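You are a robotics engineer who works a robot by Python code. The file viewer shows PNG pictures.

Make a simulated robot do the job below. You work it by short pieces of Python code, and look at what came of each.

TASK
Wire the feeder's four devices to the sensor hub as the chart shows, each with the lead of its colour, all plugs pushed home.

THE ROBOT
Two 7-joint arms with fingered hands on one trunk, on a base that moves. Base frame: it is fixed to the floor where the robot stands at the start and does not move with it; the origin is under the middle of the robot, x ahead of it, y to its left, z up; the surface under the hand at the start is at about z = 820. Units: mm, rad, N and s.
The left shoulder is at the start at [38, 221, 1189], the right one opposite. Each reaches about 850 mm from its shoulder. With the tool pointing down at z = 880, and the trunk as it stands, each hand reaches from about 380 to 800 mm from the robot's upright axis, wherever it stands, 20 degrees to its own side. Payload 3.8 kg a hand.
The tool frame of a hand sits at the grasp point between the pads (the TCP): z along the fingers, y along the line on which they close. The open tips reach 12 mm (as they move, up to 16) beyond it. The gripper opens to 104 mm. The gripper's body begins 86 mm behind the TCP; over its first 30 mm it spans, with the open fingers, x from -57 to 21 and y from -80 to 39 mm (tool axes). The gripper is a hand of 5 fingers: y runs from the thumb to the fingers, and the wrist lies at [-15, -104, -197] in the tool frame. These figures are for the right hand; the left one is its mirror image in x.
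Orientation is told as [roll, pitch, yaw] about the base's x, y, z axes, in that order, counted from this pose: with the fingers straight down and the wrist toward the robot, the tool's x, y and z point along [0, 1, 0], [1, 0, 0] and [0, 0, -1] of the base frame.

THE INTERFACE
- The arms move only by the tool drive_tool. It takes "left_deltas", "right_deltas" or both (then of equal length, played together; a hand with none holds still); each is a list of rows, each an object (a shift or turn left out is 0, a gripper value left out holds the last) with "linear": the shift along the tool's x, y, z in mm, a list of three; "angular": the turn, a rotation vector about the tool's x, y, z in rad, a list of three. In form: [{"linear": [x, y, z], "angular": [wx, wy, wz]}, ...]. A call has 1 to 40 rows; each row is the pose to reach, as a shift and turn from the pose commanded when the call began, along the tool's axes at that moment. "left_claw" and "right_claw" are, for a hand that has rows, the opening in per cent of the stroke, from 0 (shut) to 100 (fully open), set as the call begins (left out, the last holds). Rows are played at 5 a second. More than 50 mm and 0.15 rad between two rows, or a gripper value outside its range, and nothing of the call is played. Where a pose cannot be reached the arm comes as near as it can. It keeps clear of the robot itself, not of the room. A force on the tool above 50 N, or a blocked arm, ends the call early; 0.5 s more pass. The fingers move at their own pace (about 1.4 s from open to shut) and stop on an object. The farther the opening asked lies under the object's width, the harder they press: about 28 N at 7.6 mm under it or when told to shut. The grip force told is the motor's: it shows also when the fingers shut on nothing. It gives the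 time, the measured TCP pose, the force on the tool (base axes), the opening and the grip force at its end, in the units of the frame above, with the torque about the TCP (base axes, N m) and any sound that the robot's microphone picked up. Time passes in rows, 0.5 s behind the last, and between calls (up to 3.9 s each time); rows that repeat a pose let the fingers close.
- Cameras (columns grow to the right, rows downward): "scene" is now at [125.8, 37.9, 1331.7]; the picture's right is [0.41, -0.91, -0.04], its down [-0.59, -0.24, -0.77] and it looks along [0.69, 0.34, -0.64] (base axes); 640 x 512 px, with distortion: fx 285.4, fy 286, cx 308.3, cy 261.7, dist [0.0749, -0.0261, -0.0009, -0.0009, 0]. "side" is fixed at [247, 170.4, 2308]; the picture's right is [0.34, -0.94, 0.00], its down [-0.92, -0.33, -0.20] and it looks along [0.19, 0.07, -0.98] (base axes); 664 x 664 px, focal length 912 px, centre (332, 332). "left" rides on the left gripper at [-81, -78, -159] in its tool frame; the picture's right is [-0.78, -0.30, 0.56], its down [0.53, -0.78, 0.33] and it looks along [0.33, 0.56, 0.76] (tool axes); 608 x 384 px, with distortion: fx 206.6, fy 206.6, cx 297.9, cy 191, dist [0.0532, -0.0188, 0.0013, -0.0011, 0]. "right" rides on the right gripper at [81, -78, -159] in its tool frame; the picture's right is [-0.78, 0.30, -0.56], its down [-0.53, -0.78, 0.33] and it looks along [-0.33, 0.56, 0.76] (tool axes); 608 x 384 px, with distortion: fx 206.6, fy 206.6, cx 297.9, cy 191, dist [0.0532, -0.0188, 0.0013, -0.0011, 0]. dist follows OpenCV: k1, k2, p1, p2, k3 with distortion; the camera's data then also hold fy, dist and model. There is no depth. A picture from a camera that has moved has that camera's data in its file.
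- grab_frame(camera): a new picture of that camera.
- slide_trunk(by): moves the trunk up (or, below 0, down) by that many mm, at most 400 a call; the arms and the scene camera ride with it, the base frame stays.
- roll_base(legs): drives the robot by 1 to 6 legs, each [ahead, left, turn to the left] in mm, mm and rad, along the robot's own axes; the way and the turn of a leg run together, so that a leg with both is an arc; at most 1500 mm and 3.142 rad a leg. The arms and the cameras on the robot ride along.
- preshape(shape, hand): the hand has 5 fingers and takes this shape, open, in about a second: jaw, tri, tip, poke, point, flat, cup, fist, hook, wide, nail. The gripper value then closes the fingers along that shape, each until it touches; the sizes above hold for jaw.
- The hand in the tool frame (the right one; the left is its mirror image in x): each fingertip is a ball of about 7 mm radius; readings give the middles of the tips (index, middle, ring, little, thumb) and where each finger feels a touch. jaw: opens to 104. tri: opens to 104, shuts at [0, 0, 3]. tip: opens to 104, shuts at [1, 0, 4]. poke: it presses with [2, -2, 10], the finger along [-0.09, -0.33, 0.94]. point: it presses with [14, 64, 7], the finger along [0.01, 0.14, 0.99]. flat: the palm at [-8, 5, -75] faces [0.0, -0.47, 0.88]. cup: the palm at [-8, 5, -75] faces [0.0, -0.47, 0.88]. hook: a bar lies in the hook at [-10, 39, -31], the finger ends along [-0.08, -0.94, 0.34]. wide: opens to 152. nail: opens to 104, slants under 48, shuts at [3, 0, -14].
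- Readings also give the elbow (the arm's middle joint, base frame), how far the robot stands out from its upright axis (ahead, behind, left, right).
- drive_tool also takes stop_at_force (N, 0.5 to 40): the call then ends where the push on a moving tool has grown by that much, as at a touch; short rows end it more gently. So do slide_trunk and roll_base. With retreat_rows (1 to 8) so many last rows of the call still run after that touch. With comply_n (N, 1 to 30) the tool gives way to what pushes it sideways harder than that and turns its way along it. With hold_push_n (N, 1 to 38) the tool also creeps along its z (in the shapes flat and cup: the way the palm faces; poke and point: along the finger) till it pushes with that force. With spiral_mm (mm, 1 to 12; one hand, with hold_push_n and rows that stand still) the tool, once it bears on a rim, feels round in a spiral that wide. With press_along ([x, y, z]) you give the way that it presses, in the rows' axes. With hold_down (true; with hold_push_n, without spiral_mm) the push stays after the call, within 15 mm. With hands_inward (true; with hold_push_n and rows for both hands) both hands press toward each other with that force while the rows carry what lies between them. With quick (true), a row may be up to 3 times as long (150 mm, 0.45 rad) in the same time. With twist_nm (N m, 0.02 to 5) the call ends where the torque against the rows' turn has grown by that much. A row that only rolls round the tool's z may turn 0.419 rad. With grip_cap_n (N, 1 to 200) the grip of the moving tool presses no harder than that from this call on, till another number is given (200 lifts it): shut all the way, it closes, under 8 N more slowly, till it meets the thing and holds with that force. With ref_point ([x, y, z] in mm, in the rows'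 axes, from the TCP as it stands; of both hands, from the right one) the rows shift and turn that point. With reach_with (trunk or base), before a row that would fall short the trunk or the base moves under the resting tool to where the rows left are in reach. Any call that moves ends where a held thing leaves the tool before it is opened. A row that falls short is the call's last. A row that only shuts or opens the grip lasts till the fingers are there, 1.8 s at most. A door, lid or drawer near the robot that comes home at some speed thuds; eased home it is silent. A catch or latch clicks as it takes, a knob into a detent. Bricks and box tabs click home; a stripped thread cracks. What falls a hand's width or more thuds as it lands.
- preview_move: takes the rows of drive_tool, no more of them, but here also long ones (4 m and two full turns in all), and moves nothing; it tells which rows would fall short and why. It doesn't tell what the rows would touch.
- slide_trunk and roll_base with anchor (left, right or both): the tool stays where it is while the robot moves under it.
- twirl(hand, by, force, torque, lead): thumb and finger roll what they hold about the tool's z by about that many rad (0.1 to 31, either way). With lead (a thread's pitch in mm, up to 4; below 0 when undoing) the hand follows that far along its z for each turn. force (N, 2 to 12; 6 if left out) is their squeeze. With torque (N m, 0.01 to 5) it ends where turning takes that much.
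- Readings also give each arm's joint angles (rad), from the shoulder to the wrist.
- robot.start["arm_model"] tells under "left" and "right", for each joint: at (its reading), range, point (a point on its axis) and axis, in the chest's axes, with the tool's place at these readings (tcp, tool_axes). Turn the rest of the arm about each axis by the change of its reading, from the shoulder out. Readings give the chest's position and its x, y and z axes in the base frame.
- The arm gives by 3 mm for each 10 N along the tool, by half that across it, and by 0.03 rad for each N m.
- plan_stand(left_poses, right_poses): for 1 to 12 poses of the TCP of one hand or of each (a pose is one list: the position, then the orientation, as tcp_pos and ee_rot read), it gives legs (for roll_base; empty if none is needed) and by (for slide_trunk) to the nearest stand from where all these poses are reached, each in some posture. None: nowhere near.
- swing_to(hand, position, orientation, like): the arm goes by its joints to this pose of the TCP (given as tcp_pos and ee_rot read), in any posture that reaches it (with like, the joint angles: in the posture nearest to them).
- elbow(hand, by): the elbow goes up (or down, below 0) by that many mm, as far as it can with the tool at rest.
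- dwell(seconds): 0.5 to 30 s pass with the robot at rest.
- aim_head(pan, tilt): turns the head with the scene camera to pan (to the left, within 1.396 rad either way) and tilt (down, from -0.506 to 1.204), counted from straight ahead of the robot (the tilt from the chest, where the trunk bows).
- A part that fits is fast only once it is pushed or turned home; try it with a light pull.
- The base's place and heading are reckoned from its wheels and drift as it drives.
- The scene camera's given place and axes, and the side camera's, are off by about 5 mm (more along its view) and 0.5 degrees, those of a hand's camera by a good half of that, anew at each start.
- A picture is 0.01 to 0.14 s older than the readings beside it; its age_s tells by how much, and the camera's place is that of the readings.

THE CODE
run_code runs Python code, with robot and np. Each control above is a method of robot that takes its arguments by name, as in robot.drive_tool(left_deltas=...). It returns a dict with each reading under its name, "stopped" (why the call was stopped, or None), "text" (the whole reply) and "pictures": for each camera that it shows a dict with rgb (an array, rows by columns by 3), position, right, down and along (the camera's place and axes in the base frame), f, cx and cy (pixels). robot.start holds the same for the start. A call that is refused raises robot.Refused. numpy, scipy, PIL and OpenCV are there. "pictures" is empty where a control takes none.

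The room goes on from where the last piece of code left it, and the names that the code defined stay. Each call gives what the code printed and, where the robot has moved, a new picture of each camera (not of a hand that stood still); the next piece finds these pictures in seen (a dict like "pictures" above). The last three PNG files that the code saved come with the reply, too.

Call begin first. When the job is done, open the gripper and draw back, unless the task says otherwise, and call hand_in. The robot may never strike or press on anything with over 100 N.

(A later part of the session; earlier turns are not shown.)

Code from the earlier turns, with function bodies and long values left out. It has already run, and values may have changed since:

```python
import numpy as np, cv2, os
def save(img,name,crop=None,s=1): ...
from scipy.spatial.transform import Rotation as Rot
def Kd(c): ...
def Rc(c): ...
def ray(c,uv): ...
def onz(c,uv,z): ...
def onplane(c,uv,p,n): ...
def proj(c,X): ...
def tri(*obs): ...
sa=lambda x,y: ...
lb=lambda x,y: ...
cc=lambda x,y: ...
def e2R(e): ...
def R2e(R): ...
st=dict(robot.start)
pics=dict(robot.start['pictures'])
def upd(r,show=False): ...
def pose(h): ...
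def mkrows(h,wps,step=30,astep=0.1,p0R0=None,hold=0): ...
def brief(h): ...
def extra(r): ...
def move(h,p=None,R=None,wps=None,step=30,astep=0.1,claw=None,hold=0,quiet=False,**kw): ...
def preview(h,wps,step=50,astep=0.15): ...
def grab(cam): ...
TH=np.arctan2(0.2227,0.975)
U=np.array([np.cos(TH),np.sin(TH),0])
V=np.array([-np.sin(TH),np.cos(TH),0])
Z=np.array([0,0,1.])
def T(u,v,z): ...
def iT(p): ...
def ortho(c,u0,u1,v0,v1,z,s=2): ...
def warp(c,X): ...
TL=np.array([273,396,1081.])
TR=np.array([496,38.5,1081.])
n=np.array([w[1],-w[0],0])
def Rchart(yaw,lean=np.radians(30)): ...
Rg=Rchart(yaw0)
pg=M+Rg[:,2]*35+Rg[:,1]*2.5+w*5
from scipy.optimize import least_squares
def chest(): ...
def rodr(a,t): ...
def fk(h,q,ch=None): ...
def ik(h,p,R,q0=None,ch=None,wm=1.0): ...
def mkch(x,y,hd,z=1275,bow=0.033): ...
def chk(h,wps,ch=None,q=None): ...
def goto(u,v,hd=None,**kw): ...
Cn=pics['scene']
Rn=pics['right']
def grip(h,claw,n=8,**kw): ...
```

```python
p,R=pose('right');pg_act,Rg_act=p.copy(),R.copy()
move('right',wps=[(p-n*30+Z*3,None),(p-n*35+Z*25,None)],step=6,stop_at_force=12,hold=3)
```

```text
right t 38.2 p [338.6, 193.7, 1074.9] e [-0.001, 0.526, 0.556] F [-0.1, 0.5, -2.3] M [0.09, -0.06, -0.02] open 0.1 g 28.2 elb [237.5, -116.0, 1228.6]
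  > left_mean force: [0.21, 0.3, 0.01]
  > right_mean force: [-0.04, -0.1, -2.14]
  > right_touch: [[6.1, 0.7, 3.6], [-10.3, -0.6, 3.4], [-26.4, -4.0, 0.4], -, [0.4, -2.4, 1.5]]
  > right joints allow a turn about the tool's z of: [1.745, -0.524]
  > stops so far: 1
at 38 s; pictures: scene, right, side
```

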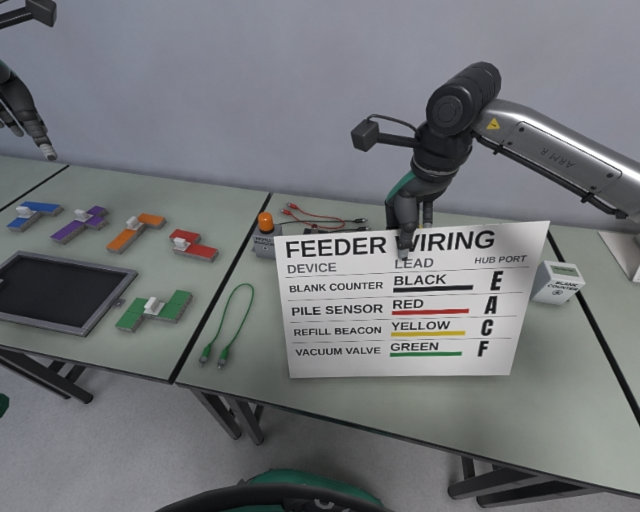

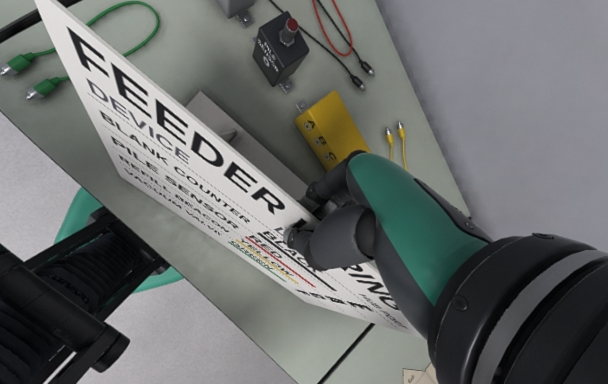

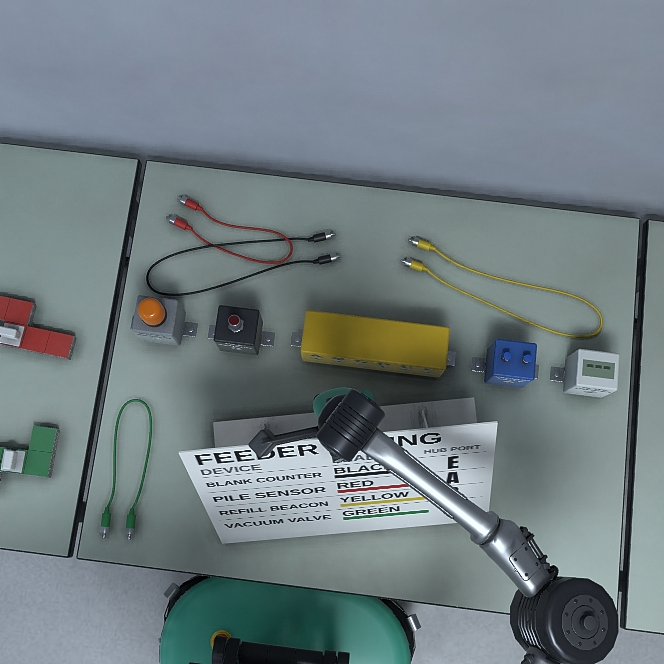

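```python
p,R=pose('right')
move('right',p+Z*30,None,step=6,stop_at_force=12,hold=3)
print(st['right_fingertips'])
```

```text
right t 40.2 p [339.1, 193.7, 1103.5] e [-0.001, 0.526, 0.556] F [-0.4, -0.1, -2.3] M [0.03, -0.04, -0.03] open 0.1 g 27.9 elb [241.3, -111.7, 1242.9]
  > left_mean force: [-0.02, 0.27, 0.13]
  > right_mean force: [0.17, -0.11, -2.65]
  > right_touch: [[5.6, 0.9, 4.0], [-11.3, -2.1, 3.6], [-27.5, -4.4, 1.1], -, [0.4, -3.2, 2.1]]
  > right joints allow a turn about the tool's z of: [1.745, -0.524]
  > stops so far: 1
[[5.7, 4.7, 3.5], [-11.1, 3.7, 2.9], [-26.0, 1.1, -0.4], [-42.5, 3.0, -13.4], [0.6, -7.5, 1.8]]
at 40 s; pictures: scene, right, side
```

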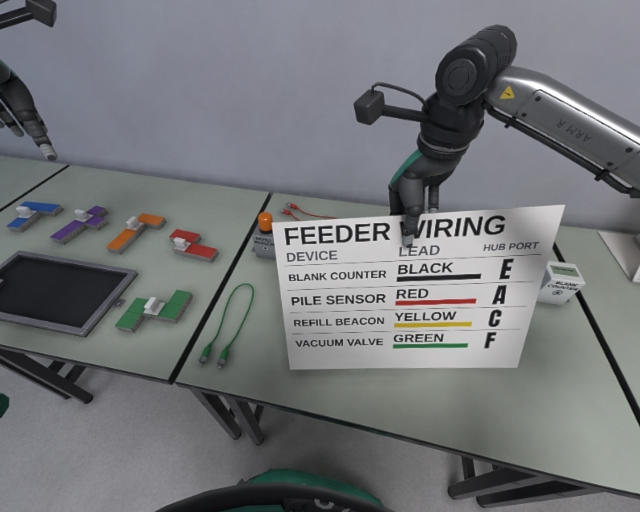

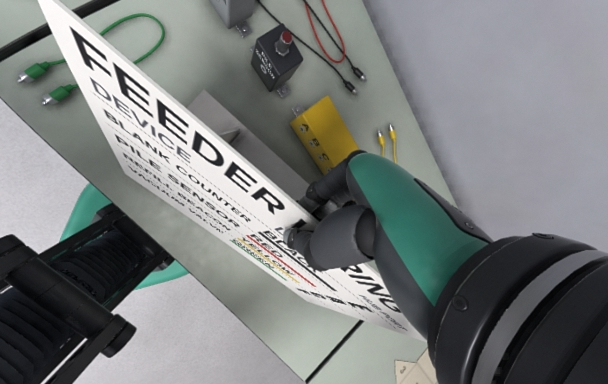

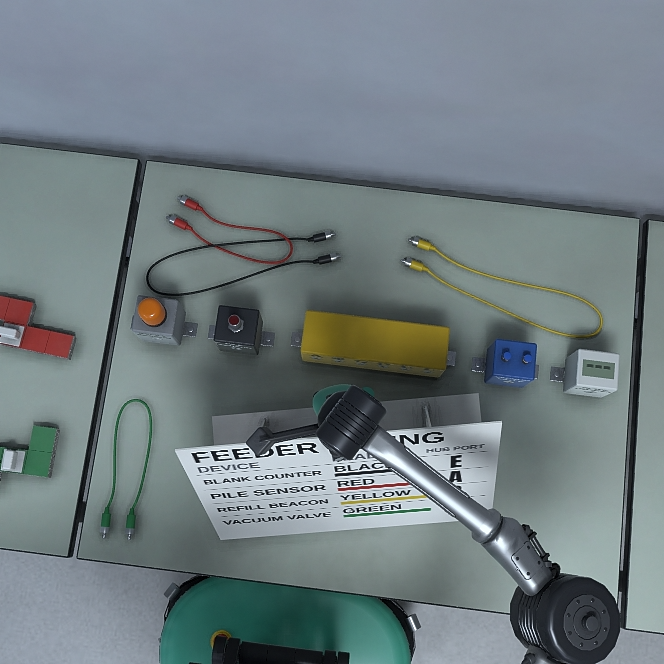

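```python
pics.update(seen);Cn=pics['scene'];Sn=pics['side'];Rn=pics['right']
cs={}
for k,a,b in [('TL',(272.5,221),(175.3,448.7)),('TR',(565,205.5),(502.3,421)),('BL',(290.5,369),(220.3,539.3)),('BR',(518,367.5),(494,520.5))]:
    cs[k],e=tri((Cn,a),(Sn,b));print(k,cs[k],iT(cs[k]),e)
print(tri((Rn,(205,91)),(Sn,(212.5,415.5))))
print(tri((Rn,(135,191)),(Sn,(220.3,539.3)),(Cn,(290.5,369))))
d=cs['TL']-cs['TR'];print('yaw',np.arctan2(-d[0],d[1]))
s=(cs['TL']+cs['TR']-cs['BL']-cs['BR'])/2;print(s,np.degrees(np.arctan2(np.hypot(*s[:2]),s[2])))
```

```text
TL [ 265.69  388.66 1124.5 ] [ 345.57  319.74 1124.5 ] [3.4, 3.4]
TR [ 435.86    5.44 1153.44] [ 426.13  -91.75 1153.44] [4.7, 4.7]
BL [162.95 320.66 850.38] [230.26 276.32 850.38] [4.1, 4.1]
BR [331.68 -63.21 884.98] [ 309.28 -135.48  884.98] [1.4, 1.4]
(array([337.57, 407.37, 846.96]), [0.2, 0.2])
(array([161.96, 308.52, 864.64]), [19.4, 14.5, 5.5])
yaw 0.4178865256888406
[103.46  68.32 271.3 ] 24.561169187168414
at 40 s; pictures: none, as the robot has not moved
```

```python
p,R=pose('right')
# chart frame in hand
wv=(cs['TL']+cs['BL']-cs['TR']-cs['BR']);wv/=np.linalg.norm(wv)
sv=s-(s@wv)*wv;sv/=np.linalg.norm(sv)     # up the slope
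nv=np.cross(wv,sv)                          # board back normal
cn=np.cos(np.radians(30))*nv+np.sin(np.radians(30))*sv; cz=np.cross(cn,wv)
Rch=np.array([cn,wv,cz]).T; och=(cs['BL']+cs['BR'])/2
print(Rot.from_matrix(Rch).as_euler('xyz'))
chR=R.T@Rch; chp=R.T@(och-p)
CORN=np.array([[0,211,0],[0,-211,0],[192,211,0],[192,-211,0],[151,211,262],[151,-211,262]])
def corners(p,R): return np.array([iT(p+R@(chp+chR@c)) for c in CORN]).round()
print(corners(p,R))
move('right',p+Z*120+U*30,None,step=12,stop_at_force=10)
goto(-80,-90)
p,R=pose('right');print(corners(p,R));brief('right')
```

```text
[-0.08 -0.1   0.42]
[[ 230.  277.  852.]
 [ 310. -136.  884.]
 [ 417.  315.  871.]
 [ 497.  -98.  903.]
 [ 347.  321. 1127.]
 [ 427.  -92. 1159.]]
right t 45.6 p [367.2, 201.3, 1223.3] e [0.0, 0.523, 0.558] F [0.3, -0.4, -2.1] M [0.06, -0.07, 0.03] open 0.1 g 28.6 elb [242.7, -82.1, 1332.7]
  > right_touch: [[7.5, -0.5, 4.1], [-11.0, -1.3, 3.7], [-27.9, -2.2, 1.1], -, [0.4, -3.9, 2.3]]
  > right joints allow a turn about the tool's z of: [1.396, -0.349]
  > stops so far: 1
  > right_touch: [[7.2, 0.1, 4.0], [-9.9, -2.4, 3.9], [-27.7, -4.4, -0.3], -, [0.3, -3.7, 2.2]]
  > stops so far: 1
base [-78.74 -86.95   0.  ] 0.233
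[[ 260.   23.  971.]
 [ 341. -390. 1002.]
 [ 447.   61.  992.]
 [ 528. -352. 1022.]
 [ 376.   66. 1247.]
 [ 457. -347. 1278.]]
right t 48.1 p [424.3, -48.4, 1223.2] e [0.002, 0.52, 0.561] F [0.1, -0.5, -3.0] M [0.04, -0.07, 0.01] open 0.1 g 28.1 elb [298.3, -328.3, 1333.7]
at 48 s; pictures: scene, right, left, side
```

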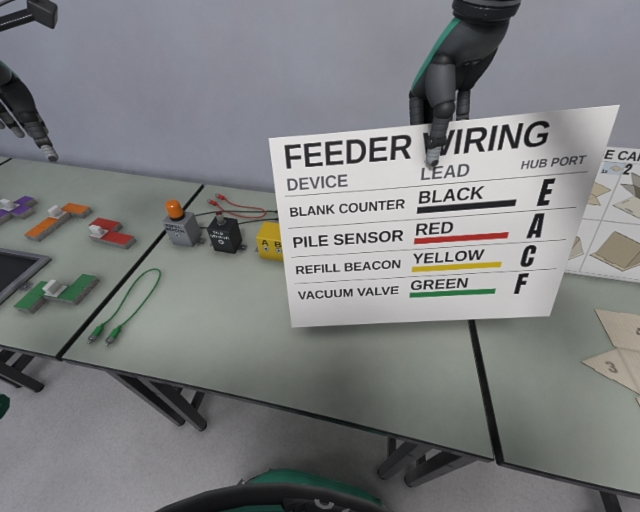

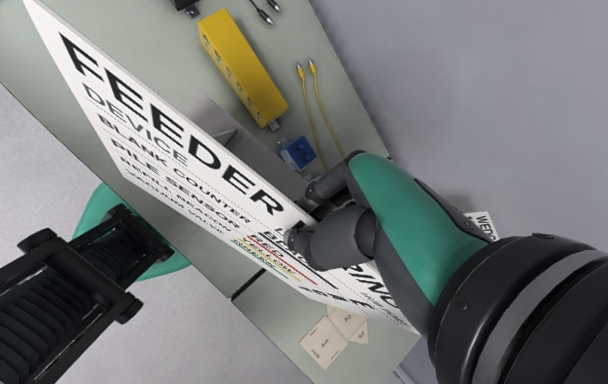

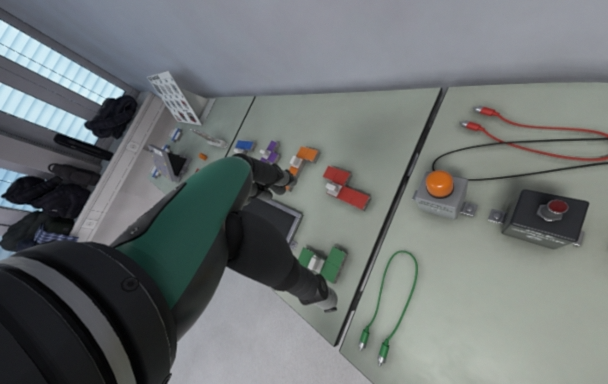

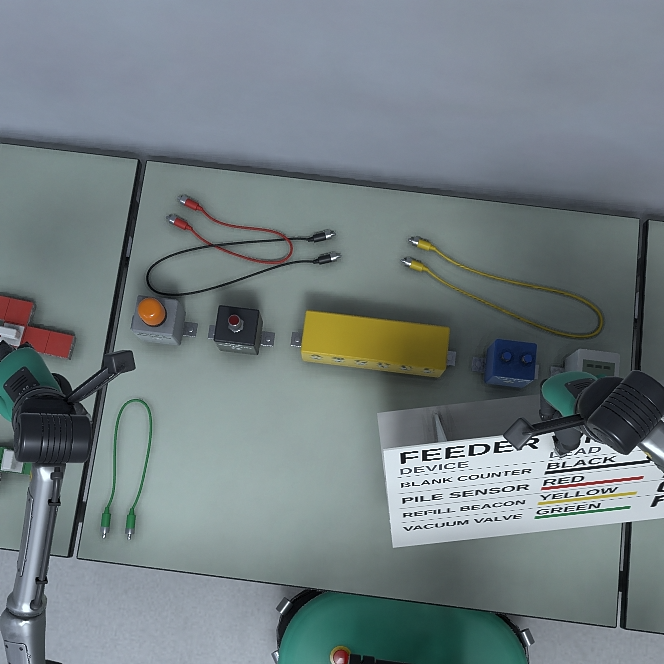

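```python
pics.update(seen);Cn=pics['scene']
for k,q in dict(c3=(581,363),c4=(595,309),wedgeBL=(566,272),gapF=(494,459),gapmid=(472,322),leftgapF=(59,359)).items(): print(k,iT(onz(Cn,q,820)))
Rend_ch=rodr(Z,TH-np.pi/2)     # level chart, back toward -V
Rend=Rend_ch@chR.T
oend=T(395,-345,820)
pend=oend-Rend@chp
print(corners(pend,Rend),iT(pend),R2e(Rend))
p,R=pose('right')
Rh=rodr(Z,TH-np.pi/2-0.42)@R   # pure yaw
ph=np.array([pend[0],pend[1],p[2]])
path=[]
for t in np.linspace(0,1,9):
    Rt=rodr(Z,(TH-np.pi/2-0.42)*t)@R; pt=p+(ph-p)*t**1.3
    path.append((pt,Rt));print(round(t,2),corners(pt,Rt)[:,:2].tolist())
q=chk('right',path+[(pend+Z*60,Rend),(pend,Rend)])
```

```text
c3 [ 384.66 -557.61  820.  ]
c4 [ 535.35 -640.78  820.  ]
wedgeBL [ 646.84 -619.14  820.  ]
gapF [ 170.88 -351.18  820.  ]
gapmid [ 438.77 -362.45  820.  ]
leftgapF [172.01 501.51 820.  ]
[[ 606. -345.  820.]
 [ 184. -345.  820.]
 [ 606. -537.  820.]
 [ 184. -537.  820.]
 [ 606. -496. 1082.]
 [ 184. -496. 1082.]] [ 399.46 -478.6  1044.47] [ 0.11  0.61 -1.15]
0.0 [[260.0, 23.0], [341.0, -390.0], [447.0, 61.0], [528.0, -352.0], [376.0, 66.0], [457.0, -347.0]]
0.12 [[299.0, 27.0], [288.0, -393.0], [490.0, 24.0], [479.0, -397.0], [421.0, 44.0], [410.0, -377.0]]
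0.25 [[343.0, 13.0], [240.0, -396.0], [528.0, -33.0], [425.0, -441.0], [466.0, 2.0], [363.0, -406.0]]
0.38 [[390.0, -18.0], [200.0, -394.0], [561.0, -103.0], [371.0, -479.0], [508.0, -55.0], [318.0, -431.0]]
0.5 [[437.0, -63.0], [170.0, -388.0], [586.0, -184.0], [318.0, -509.0], [544.0, -126.0], [277.0, -451.0]]
0.62 [[483.0, -123.0], [151.0, -381.0], [602.0, -272.0], [269.0, -531.0], [574.0, -207.0], [242.0, -465.0]]
0.75 [[525.0, -194.0], [144.0, -374.0], [608.0, -366.0], [227.0, -546.0], [595.0, -296.0], [214.0, -476.0]]
0.88 [[561.0, -277.0], [150.0, -369.0], [604.0, -463.0], [193.0, -555.0], [607.0, -392.0], [196.0, -484.0]]
1.0 [[588.0, -370.0], [168.0, -370.0], [590.0, -561.0], [169.0, -560.0], [608.0, -492.0], [187.0, -492.0]]
  q [ 2.02  0.41 -1.7   1.34 -1.28  1.6  -2.55] err 0.0 0.00 margin 0.41 elb [ 199. -397. 1393.] wr [ 415. -154. 1446.]
  q [ 2.05  0.49 -1.74  1.39 -1.28  1.6  -2.36] err 0.0 0.00 margin 0.41 elb [ 190. -417. 1396.] wr [ 412. -179. 1446.]
  q [ 2.08  0.58 -1.77  1.45 -1.29  1.61 -2.18] err 0.0 0.00 margin 0.39 elb [ 177. -442. 1397.] wr [ 408. -213. 1446.]
  q [ 2.1   0.68 -1.79  1.51 -1.31  1.64 -2.02] err 0.0 0.00 margin 0.37 elb [ 161. -469. 1394.] wr [ 404. -253. 1446.]
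  q [ 2.12  0.79 -1.81  1.54 -1.34  1.68 -1.87] err 0.0 0.00 margin 0.33 elb [ 143. -493. 1389.] wr [ 400. -295. 1446.]
  q [ 2.14  0.89 -1.83  1.56 -1.37  1.72 -1.73] err 0.0 0.00 margin 0.29 elb [ 124. -516. 1381.] wr [ 396. -341. 1446.]
  q [ 2.15  0.98 -1.84  1.55 -1.41  1.77 -1.62] err 0.0 0.00 margin 0.24 elb [ 106. -534. 1372.] wr [ 392. -388. 1446.]
  q [ 2.15  1.07 -1.84  1.51 -1.45  1.81 -1.52] err 0.0 0.00 margin 0.20 elb [  90. -548. 1363.] wr [ 388. -437. 1446.]
  q [ 2.15  1.13 -1.84  1.44 -1.5   1.85 -1.43] err 0.0 0.00 margin 0.16 elb [  77. -558. 1355.] wr [ 385. -488. 1446.]
  q [ 1.68  1.31 -1.55  1.6  -1.59  1.59 -1.4 ] err 0.0 0.00 margin 0.42 elb [  49. -581. 1291.] wr [ 369. -512. 1324.]
  q [ 1.47  1.31 -1.47  1.61 -1.65  1.47 -1.4 ] err 0.0 0.00 margin 0.54 elb [  48. -582. 1272.] wr [ 369. -512. 1264.]
at 48 s; pictures: none, as the robot has not moved
```

```python
move('right',wps=path[1:5],step=15,astep=0.05,stop_at_force=10)
move('right',wps=path[5:],step=15,astep=0.05,stop_at_force=10)
upd(robot.aim_head(pan=-0.45,tilt=0.8));
```

```text
right t 54.2 p [454.7, -180.4, 1224.7] e [-0.002, 0.519, -0.328] F [0.1, -0.3, -2.8] M [-0.02, -0.09, 0.0] open 0.1 g 27.5 elb [263.2, -445.1, 1342.5]
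  > right_touch: [[5.1, -1.4, 4.1], [-11.1, -1.9, 3.6], [-27.8, -3.8, -0.6], -, [-0.7, -5.3, 1.9]]
  > right joints allow a turn about the tool's z of: [1.047, -1.047]
  > stops so far: 1
right t 62.8 p [496.5, -378.3, 1221.9] e [0.003, 0.519, -1.202] F [-0.5, 0.5, -2.5] M [-0.09, 0.0, 0.0] open 0.1 g 28.0 elb [208.0, -525.1, 1326.8]
  > right_touch: [[5.7, -1.1, 4.3], [-10.4, -1.6, 3.9], [-26.3, -4.4, 1.1], -, [-0.2, -5.1, 2.7]]
  > right joints allow a turn about the tool's z of: [0.698, -1.396]
  > stops so far: 1
at 64 s; pictures: scene, right, side
```

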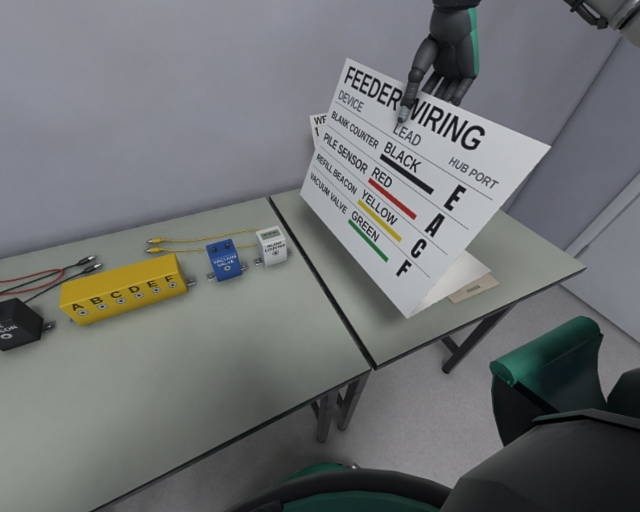

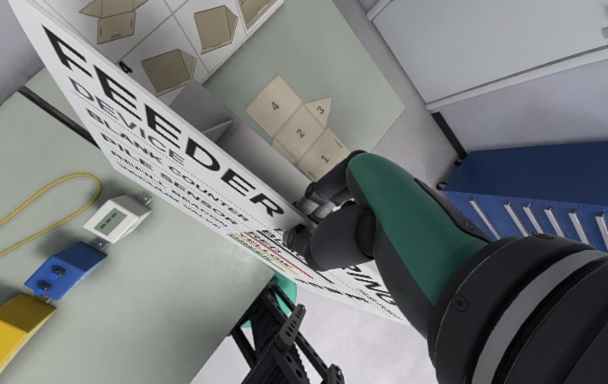

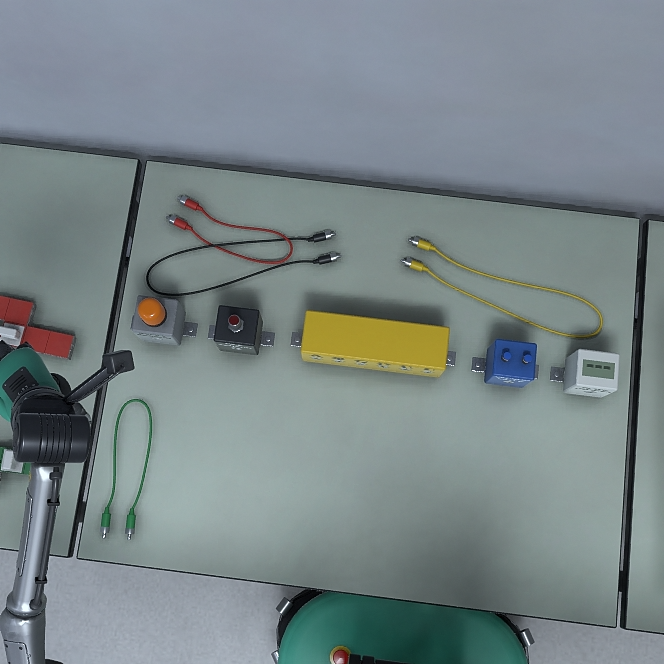

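```python
pics.update(seen);Cn=pics['scene'];Rn=pics['right']
p,R=pose('right')
Wc=np.array([p+R@(chp+chR@c) for c in CORN])
print(proj(Cn,Wc)); print(proj(Rn,Wc))
obs=[(Cn,0,(300,196)),(Cn,1,(407,318)),(Cn,4,(347.5,58)),(Cn,5,(551,146)),(Rn,2,(193,81)),(Rn,0,(128,178))]
def fitchart(obs,R0_,o0):
    def f(x):
        Rx=Rot.from_rotvec(x[3:]).as_matrix()@R0_
        return np.concatenate([proj(c,o0+x[:3]+Rx@CORN[i])-np.array(q) for c,i,q in obs])
    s=least_squares(f,np.zeros(6),loss='soft_l1');print(s.x,s.fun)
    return Rot.from_rotvec(s.x[3:]).as_matrix()@R0_,o0+s.x[:3]
Rch2,och2=fitchart(obs[:5],R@chR,p+R@chp)
print(np.array([iT(och2+Rch2@c) for c in CORN]))
```

```text
[[297.92 199.65]
 [401.19 321.  ]
 [360.59 176.02]
 [491.73 275.25]
 [346.37  64.72]
 [547.85 131.43]]
[[124.46 173.73]
 [304.67 303.9 ]
 [204.28  90.79]
 [361.37 236.75]
 [ 37.54 -20.01]
 [471.83 361.85]]
[11.63 -9.94 -7.22  0.01 -0.07  0.06] [-3.52 -0.45 -0.68  0.2  -1.41  1.86  0.93 -0.06  0.69 -1.37]
[[ 598.02 -370.33  977.03]
 [ 176.78 -395.48  979.08]
 [ 609.5  -560.64  999.69]
 [ 188.25 -585.79 1001.74]
 [ 606.46 -489.06 1255.02]
 [ 185.22 -514.21 1257.07]]
at 64 s; pictures: none, as the robot has not moved
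```

```python
chR=R.T@Rch2; chp=R.T@(och2-p)
Rend=Rend_ch@chR.T
oend=T(400,-352,820)
pend=oend-Rend@chp
print(iT(pend),R2e(Rend))
move('right',wps=[(pend+Z*140,Rend),(pend+Z*25,Rend)],step=12,astep=0.04,stop_at_force=5)
```

```text
[ 405.47 -477.03 1050.73] [ 0.02  0.64 -1.25]
right t 71.0 p [500.7, -375.0, 1076.6] e [0.016, 0.638, -1.251] F [-0.1, -0.1, -3.4] M [-0.08, -0.03, 0.01] open 0.1 g 28.4 elb [189.1, -544.7, 1289.7]
  > right_touch: [[6.1, -1.0, 3.7], [-10.3, -3.2, 3.0], [-27.0, -4.6, 0.7], -, [0.1, -4.8, 1.8]]
  > right joints allow a turn about the tool's z of: [1.047, -1.396]
  > stops so far: 1
at 71 s; pictures: scene, right, side
```

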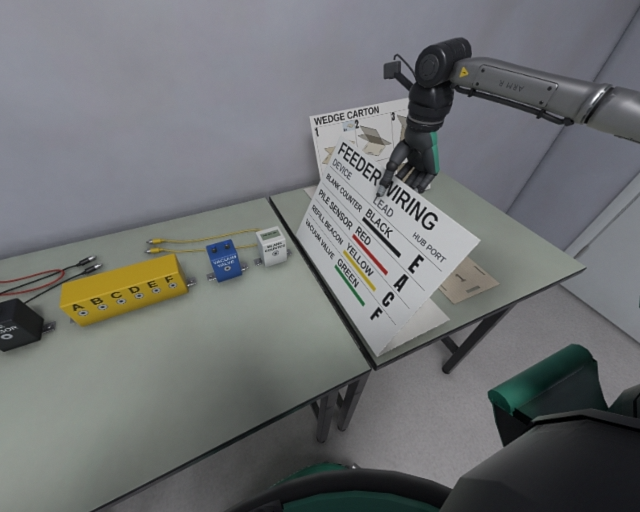

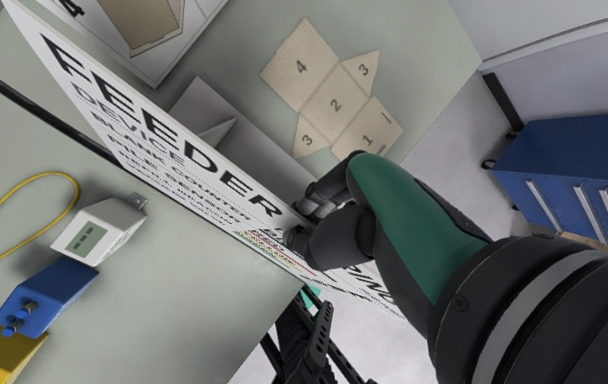

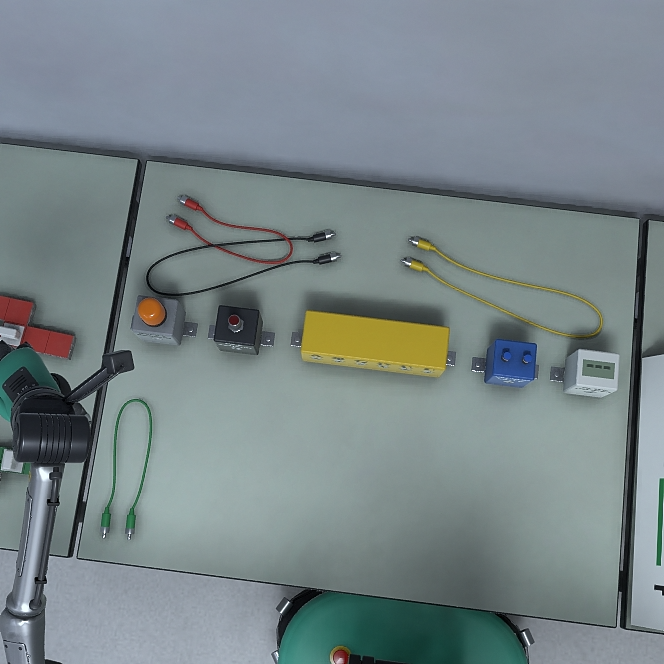

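```python
pics.update(seen);Cn=pics['scene'];Rn=pics['right']
p,R=pose('right')
obs=[(Cn,0,(295,235)),(Cn,1,(376,358)),(Cn,3,(450,319)),(Cn,4,(339,137)),(Cn,5,(480.5,240)),(Rn,2,(197,75))]
Rch2,och2=fitchart(obs,R@chR,p+R@chp)
print(np.array([iT(och2+Rch2@c) for c in CORN]))
print('carton tip',iT(onz(Rn,(291,159),821)))
```

```text
[ -1.39 -13.89  -7.98  -0.08  -0.01   0.01] [-1.14  0.89  0.89 -1.51 -1.09 -0.7   0.19 -1.88 -0.25  0.5   1.21  0.48]
[[ 604.12 -361.5   834.67]
 [ 182.23 -368.56  841.47]
 [ 607.55 -552.92  849.12]
 [ 185.67 -559.98  855.92]
 [ 610.7  -492.25 1107.26]
 [ 188.81 -499.31 1114.06]]
carton tip [ 396.14 -555.07  821.  ]
at 71 s; pictures: none, as the robot has not moved
```

```python
move('right',p+V*14,None,step=7)
for i in range(6):
    p,R=pose('right')
    r=move('right',p-Z*(10 if i==0 else 4.5),None,step=3,stop_at_force=4,hold=3,quiet=True)
    print(iT(st['right_tcp_pos']),st.get('right_mean force'),st['right_wrist_force'],st['right_moment'])
    if r['stopped'] or st['right_wrist_force'][2]>0.3: break
```

```text
right t 71.8 p [496.9, -360.6, 1078.1] e [0.015, 0.635, -1.251] F [-0.7, 0.8, -2.5] M [-0.11, -0.02, 0.0] open 0.1 g 27.7 elb [196.5, -542.4, 1288.2]
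  > right_touch: [[5.2, -0.5, 4.8], [-9.9, -1.8, 3.9], [-27.3, -3.8, -0.2], -, [-0.6, -5.7, 1.9]]
  > right joints allow a turn about the tool's z of: [1.047, -1.396]
  > stops so far: 1
[ 404.16 -463.84 1067.1 ] [-0.03, -0.39, -2.74] [0.6, 0.6, -3.2] [-0.08, 0.0, 0.0]
[ 406.05 -463.66 1064.6 ] [-0.01, 0.02, -2.9] [0.2, 0.1, -2.6] [-0.1, -0.08, -0.01]
[ 405.37 -463.5  1058.6 ] [0.09, 0.12, -3.11] [0.1, 0.4, -2.7] [-0.09, 0.0, -0.01]
[ 405.25 -464.91 1054.4 ] [-0.03, -0.48, -2.04] [0.7, -0.1, -2.1] [-0.06, 0.0, 0.01]
[ 405.41 -463.31 1050.5 ] [0.23, -0.62, -0.92] [0.5, -1.2, -0.2] [-0.01, 0.0, 0.01]
STOPPED: stopped in row 3 (right hand): the force on the tool changed by as much as was asked; the commanded pose now lies on the row's line, as far along as the tool got
[ 404.84 -463.59 1048.7 ] [0.23, -0.62, -0.92] [-0.7, -0.6, -1.8] [0.02, 0.02, 0.02]
at 79 s; pictures: scene, right, side
```

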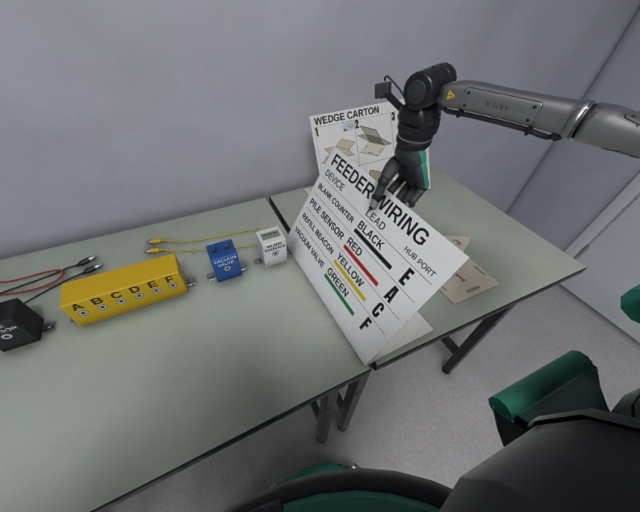

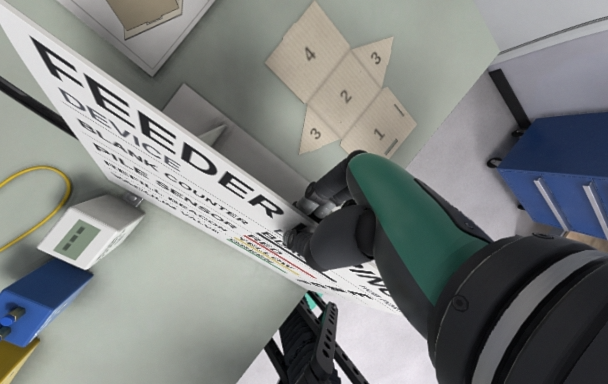

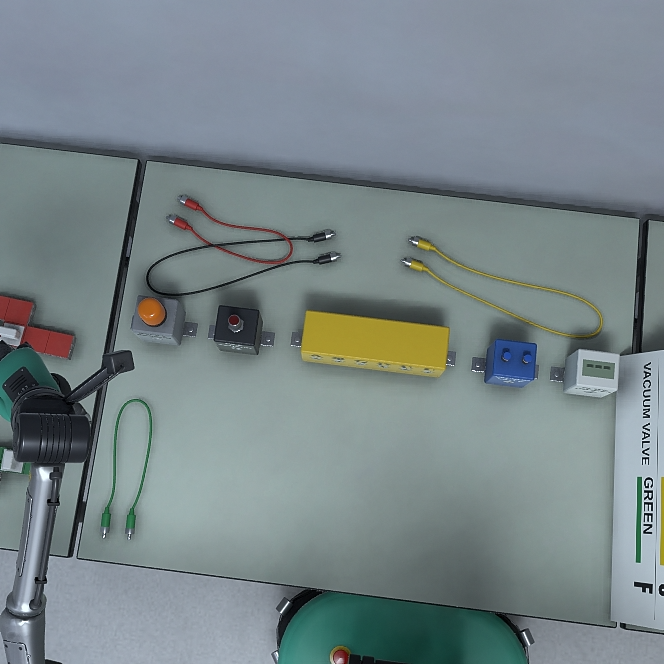

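```python
p,R=pose('right')
move('right',p-V*12,None,step=4,stop_at_force=6,hold=2)
grip('right',25,5)
grip('right',55,3)
p,R=pose('right');park_grasp=(p.copy(),R.copy());park_base=list(st['robot x, y, heading'])
move('right',p-R[:,2]*110,None,step=15,stop_at_force=5)
```

```text
right t 80.7 p [500.0, -375.0, 1049.1] e [0.016, 0.637, -1.251] F [-1.4, 0.5, 1.6] M [-0.06, 0.0, 0.0] open 0.1 g 28.3 elb [190.5, -542.5, 1281.8]
  > left_mean force: [0.33, 0.38, -0.08]
  > right_mean force: [-0.04, 0.74, 0.63]
  > right_touch: [[5.1, -0.8, 2.6], [-10.2, -1.5, 3.4], [-27.1, -3.2, 0.4], -, [0.5, -5.1, 2.0]]
  > right joints allow a turn about the tool's z of: [1.047, -1.222]
  > stops so far: 1
right t 83.1 p [500.1, -375.2, 1048.8] e [0.016, 0.637, -1.251] F [1.0, -0.1, -0.7] M [-0.03, -0.02, 0.05] open 22.9 g 0.1 elb [190.5, -542.5, 1281.8]
  > left_mean force: [0.01, -0.11, -0.1]
  > right_mean force: [-0.16, 0.06, 0.23]
  > right joints allow a turn about the tool's z of: [1.047, -1.222]
  > stops so far: 1
  tips [[5.7, 19.7, 4.6], [-11.4, 19.7, 4.3], [-27.3, 19.4, 0.2], [-42.9, 22.4, -11.4], [-0.7, -21.3, 3.4]]
right t 84.5 p [500.1, -375.2, 1048.8] e [0.016, 0.637, -1.251] F [0.0, -0.2, 0.0] M [-0.02, 0.02, -0.01] open 56.0 g 0.1 elb [190.5, -542.5, 1281.8]
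  > left_mean force: [0.1, -0.04, -0.15]
  > right_mean force: [0.19, -0.13, -0.14]
  > right joints allow a turn about the tool's z of: [1.047, -1.222]
  > stops so far: 1
  tips [[6.2, 34.9, 3.9], [-11.4, 36.0, 4.6], [-27.4, 36.0, 0.8], [-42.2, 39.2, -11.7], [0.2, -36.1, 2.8]]
right t 89.4 p [518.5, -437.0, 1136.3] e [0.016, 0.637, -1.251] F [-0.2, 0.2, 0.3] M [0.0, 0.02, 0.03] open 56.0 g 0.1 elb [197.6, -539.0, 1299.1]
  > right joints allow a turn about the tool's z of: [0.698, -1.222]
  > stops so far: 1
at 89 s; pictures: scene, right, side
```

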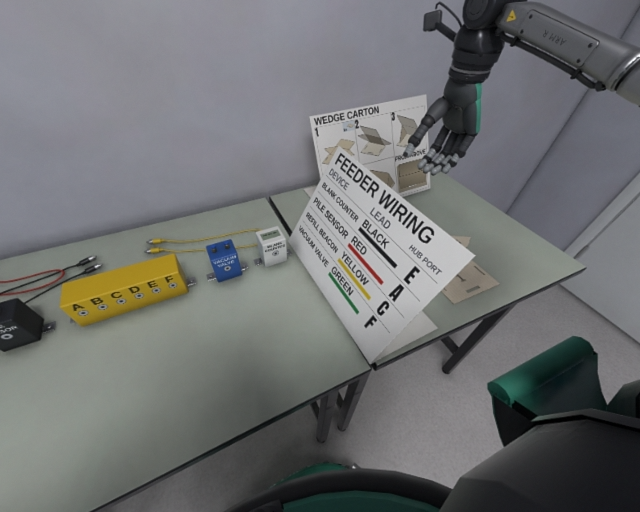

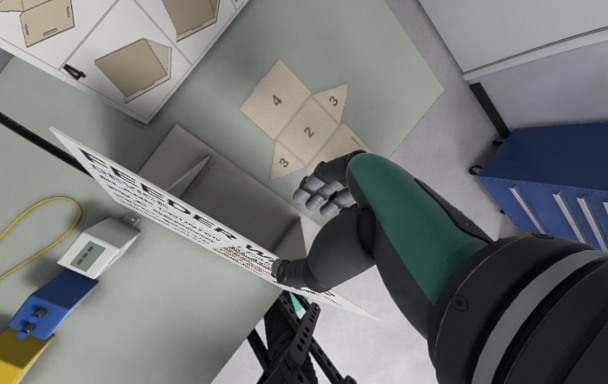

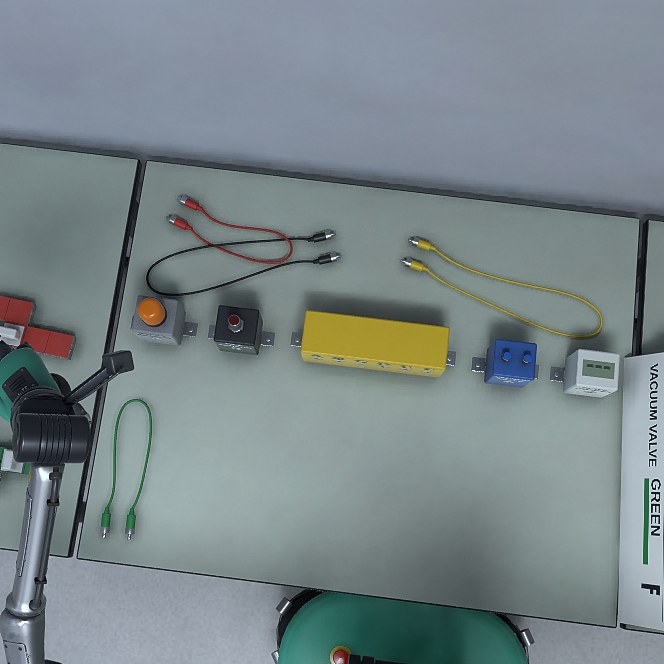

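```python
p,R=pose('right')
def Ryaw(a): return e2R([0,0,TH+a])
move('right',wps=[(p+Z*50,None),(T(400,-200,1160),Ryaw(0))],step=30,astep=0.08)
upd(robot.aim_head(pan=0.0,tilt=0.5))
ims=[]
for sh in ['tri','tip','nail']:
    r=upd(robot.preshape(shape=sh,hand='right'));extra(r)
    print(sh,st['right_opening'],st['right_fingertips'])
    for cl in (30,13):
        upd(robot.drive_tool(right_deltas=[dict(linear=[0,0,0])]*3,right_claw=cl))
        print('  ',cl,st['right_opening'],st['right_fingertips'])
    c=grab('scene');q=proj(c,pose('right')[0]).astype(int)
    a=c['rgb'][max(0,q[1]-110):q[1]+30,q[0]-60:q[0]+70]
    c=grab('right');b=c['rgb'][130:300,220:390]
    ims.append(np.vstack([cv2.resize(a,(480,520),interpolation=cv2.INTER_CUBIC),cv2.resize(b,(480,480),interpolation=cv2.INTER_CUBIC)]))
save(np.hstack(ims),'a.png')
```

```text
right t 94.5 p [434.3, -106.2, 1161.0] e [0.005, -0.002, 0.227] F [-0.1, 0.0, -0.9] M [0.04, 0.04, 0.01] open 56.0 g 0.0 elb [256.7, -462.2, 1319.7]
  > right joints allow a turn about the tool's z of: [5.411, -0.698]
  > stops so far: 1
  > stops so far: 1
tri 96.5 [[8.6, 55.0, 4.7], [-8.9, 57.9, 3.8], [-24.3, -7.1, -52.3], [-36.7, -9.0, -58.2], [-0.6, -58.5, 2.6]]
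   30 31.7 [[7.4, 23.1, 4.4], [-8.9, 22.7, 3.4], [-24.3, -7.6, -56.2], [-36.3, -8.1, -61.9], [-0.3, -22.5, 4.0]]
   13 13.3 [[8.8, 13.0, 4.3], [-9.0, 14.3, 3.6], [-24.3, -7.6, -56.2], [-36.3, -8.1, -61.9], [0.0, -15.4, 3.1]]
  > stops so far: 1
tip 90.9 [[0.7, 58.0, 2.3], [-8.6, -2.6, -44.6], [-24.3, -7.6, -56.2], [-36.3, -8.1, -61.9], [-0.2, -57.5, 2.5]]
   30 28.6 [[1.2, 22.3, 4.0], [-8.9, -4.0, -48.2], [-25.1, -7.1, -55.1], [-37.6, -7.5, -61.1], [-0.4, -22.9, 2.7]]
   13 10.6 [[1.2, 12.1, 3.8], [-9.2, -4.1, -47.0], [-25.1, -7.1, -55.1], [-35.9, -8.2, -61.5], [0.1, -12.8, 3.6]]
  > stops so far: 1
nail 94.4 [[-0.4, 57.9, 3.1], [-9.2, -4.1, -47.0], [-25.1, -7.1, -55.1], [-35.9, -8.2, -61.5], [0.2, -58.2, 2.0]]
   30 31.1 [[2.0, 23.5, -14.0], [-9.2, -4.1, -47.0], [-25.1, -7.1, -55.1], [-35.9, -8.2, -61.5], [2.5, -24.2, -14.5]]
   13 13.7 [[2.8, 14.2, -13.5], [-9.2, -4.1, -47.0], [-25.1, -7.1, -55.1], [-36.7, -7.8, -61.6], [2.8, -15.4, -15.3]]
at 109 s; pictures: scene, right, side, a.png
```

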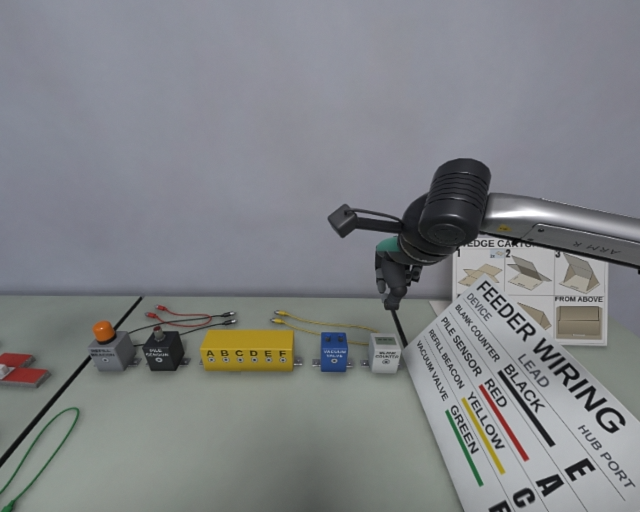

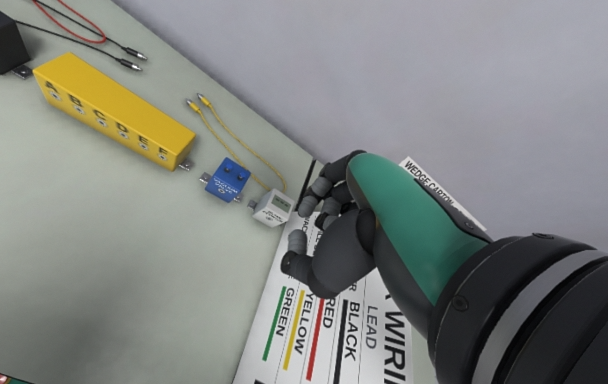

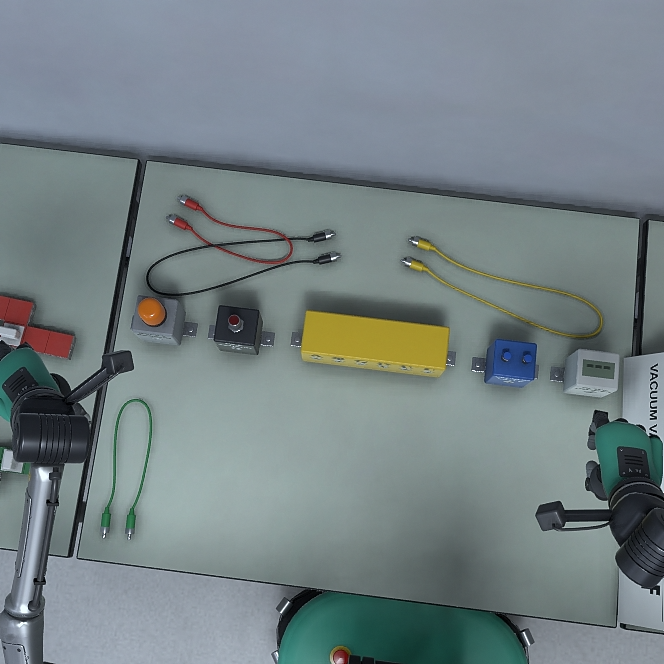

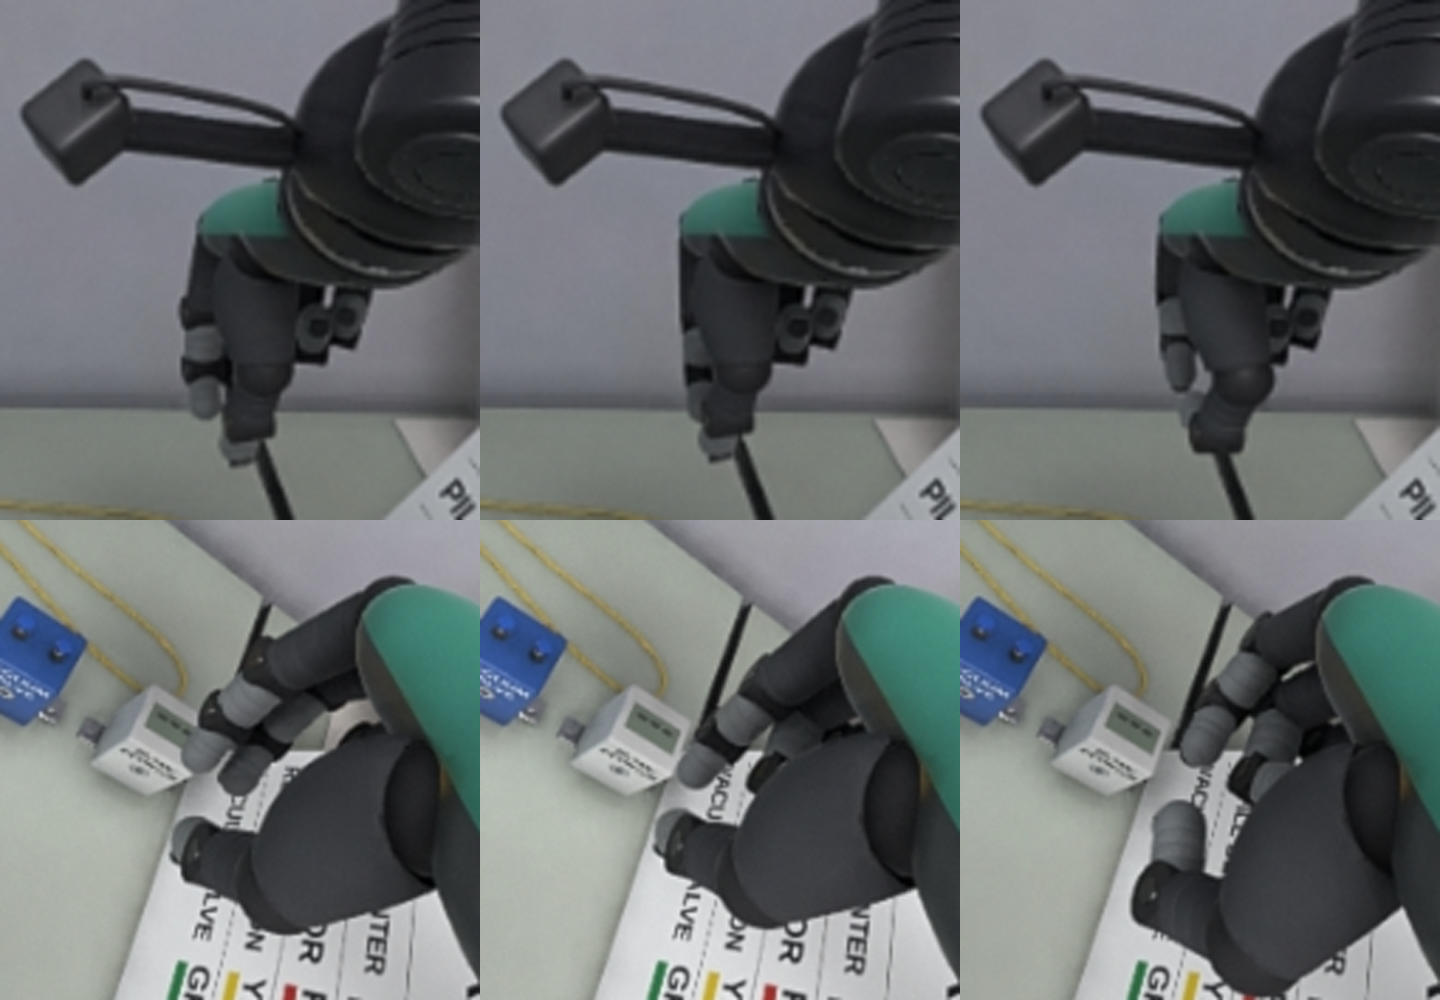

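```python
def Rplug(h,ang,al,pitch=0):
    # ang: plug direction from +U (to the left positive); al: tilt, index finger trailing
    d=np.cos(ang)*U+np.sin(ang)*V
    al=al+pitch
    z=np.sin(al)*d-np.cos(al)*Z; x=np.cos(al)*d+np.sin(al)*Z
    if h=='right': x=-x
    return np.array([x,np.cross(z,x),z]).T
def chT(u,v,hd=0,z=1275,bow=0.033):
    b=T(u,v,0);return mkch(b[0],b[1],TH+hd,z,bow)
al=np.radians(35)
qL=np.array(st['left_joint angles'])
for b in [(-80,100),(-80,-100),(-80,250)]:
    print(b)
    chk('left',[(T(505,v,855),Rplug('left',0,al)) for v in (433,303,168,92,-22,-150,-283)],chT(*b),qL)
```

```text
(-80, 100)
  q [ 0.81  0.88 -1.    1.02  2.09 -0.83 -2.2 ] err 0.0 0.00 margin 0.78 elb [  95.  530. 1138.] wr [ 404.  538. 1025.]
  q [ 0.68  0.72 -0.85  1.27  1.6  -0.73 -1.76] err 0.0 0.00 margin 1.12 elb [  96.  497. 1099.] wr [ 404.  408. 1025.]
  q [ 0.8   0.54 -1.08  1.3   1.29 -0.61 -1.34] err 0.0 0.00 margin 0.94 elb [ 134.  448. 1094.] wr [ 404.  273. 1025.]
  q [ 0.87  0.37 -1.18  1.23  1.13 -0.57 -1.14] err 0.0 0.00 margin 0.78 elb [ 157.  403. 1094.] wr [ 404.  197. 1025.]
  q [ 0.98  0.06 -1.31  0.95  1.02 -0.51 -0.96] err 0.0 0.00 margin 0.46 elb [ 182.  311. 1108.] wr [ 404.   83. 1025.]
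  q [ 1.1  -0.4  -1.57  0.38  1.35 -0.35 -1.05] err 19.8 0.02 margin 0.00 elb [ 165.  180. 1151.] wr [ 388.  -30. 1029.]
  q [ 1.08 -0.4  -1.57  0.59  0.86 -0.33 -0.54] err 106.4 0.11 margin 0.00 elb [ 162.  180. 1145.] wr [ 340.  -78. 1042.]
(-80, -100)
  q [ 1.12  0.76 -1.71  0.19 -0.25  1.21  0.38] err 32.9 0.08 margin 0.16 elb [ 143.  301. 1164.] wr [ 372.  503. 1040.]
  q [ 1.02  0.88 -1.37  0.74 -0.65  0.94  0.65] err 0.0 0.00 margin 0.70 elb [ 117.  328. 1165.] wr [ 404.  407. 1025.]
  q [ 0.84  0.87 -1.11  1.18 -1.14  0.69  1.13] err 0.0 0.00 margin 1.15 elb [ 100.  326. 1138.] wr [ 404.  272. 1025.]
  q [ 0.86  0.79 -1.17  1.28 -1.35  0.58  1.39] err 0.0 0.00 margin 1.19 elb [ 113.  309. 1130.] wr [ 404.  196. 1025.]
  q [ 0.93  0.6  -1.28  1.31 -1.71  0.51  1.81] err 0.0 0.00 margin 1.00 elb [ 145.  263. 1120.] wr [ 404.   82. 1025.]
  q [ 0.92  0.28 -1.25  1.15 -2.07  0.54  2.1 ] err 0.0 0.00 margin 0.68 elb [ 170.  174. 1100.] wr [ 404.  -46. 1025.]
  q [ 1.08 -0.17 -1.5   0.66 -1.94  0.41  2.18] err 0.0 0.00 margin 0.23 elb [ 186.   42. 1136.] wr [ 404. -179. 1025.]
(-80, 250)
  q [ 0.72  0.72 -0.94  1.29  1.59 -0.68 -1.7 ] err 0.0 0.00 margin 1.12 elb [ 103.  646. 1104.] wr [ 404.  538. 1025.]
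  q [ 0.82  0.51 -1.1   1.29  1.25 -0.6  -1.3 ] err 0.0 0.00 margin 0.91 elb [ 139.  590. 1094.] wr [ 404.  408. 1025.]
  q [ 0.93  0.18 -1.24  1.08  1.02 -0.55 -1.01] err 0.0 0.00 margin 0.58 elb [ 173.  496. 1098.] wr [ 404.  273. 1025.]
  q [ 1.02 -0.07 -1.37  0.8   1.05 -0.48 -0.95] err 0.0 0.00 margin 0.34 elb [ 184.  423. 1119.] wr [ 404.  197. 1025.]
  q [ 1.1  -0.4  -1.57  0.42  1.24 -0.34 -0.94] err 32.8 0.04 margin 0.00 elb [ 165.  330. 1150.] wr [ 379.  109. 1032.]
  q [ 1.07 -0.4  -1.57  0.6   0.82 -0.33 -0.5 ] err 118.6 0.13 margin 0.00 elb [ 162.  330. 1144.] wr [ 335.   69. 1043.]
  q [ 1.06 -0.4  -1.57  0.72  0.6  -0.32 -0.28] err 219.9 0.22 margin 0.00 elb [ 159.  330. 1140.] wr [ 304.   47. 1052.]
at 109 s; pictures: none, as the robot has not moved
```

```python
upd(robot.preshape(shape='tri',hand='left'))
move('left',T(420,250,1080),Ryaw(-0.6),claw=30,astep=0.1)
move('left',T(470,130,900),Rplug('left',0,al),astep=0.08,step=20)
c=grab('left');A1=c;save(c['rgb'],'a.png',(150,20,500,300),4)
upd(robot.aim_head(pan=0.2,tilt=0.7));
```

```text
left t 114.0 p [353.9, 336.1, 1079.6] e [-0.001, 0.003, -0.373] F [-0.8, -0.1, -0.4] M [-0.04, 0.04, 0.0] open 30.2 g 0.0 elb [-52.4, 391.1, 1190.9]
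  > left joints allow a turn about the tool's z of: [2.443, -3.316]
  > stops so far: 1
left t 117.4 p [430.1, 232.8, 902.6] e [0.619, 0.002, -1.347] F [-0.7, -0.2, 0.2] M [-0.03, -0.03, 0.0] open 30.2 g 0.1 elb [-19.9, 331.6, 1097.4]
  > left joints allow a turn about the tool's z of: [3.316, -1.571]
  > stops so far: 1
at 119 s; pictures: scene, left, side, a.png
```

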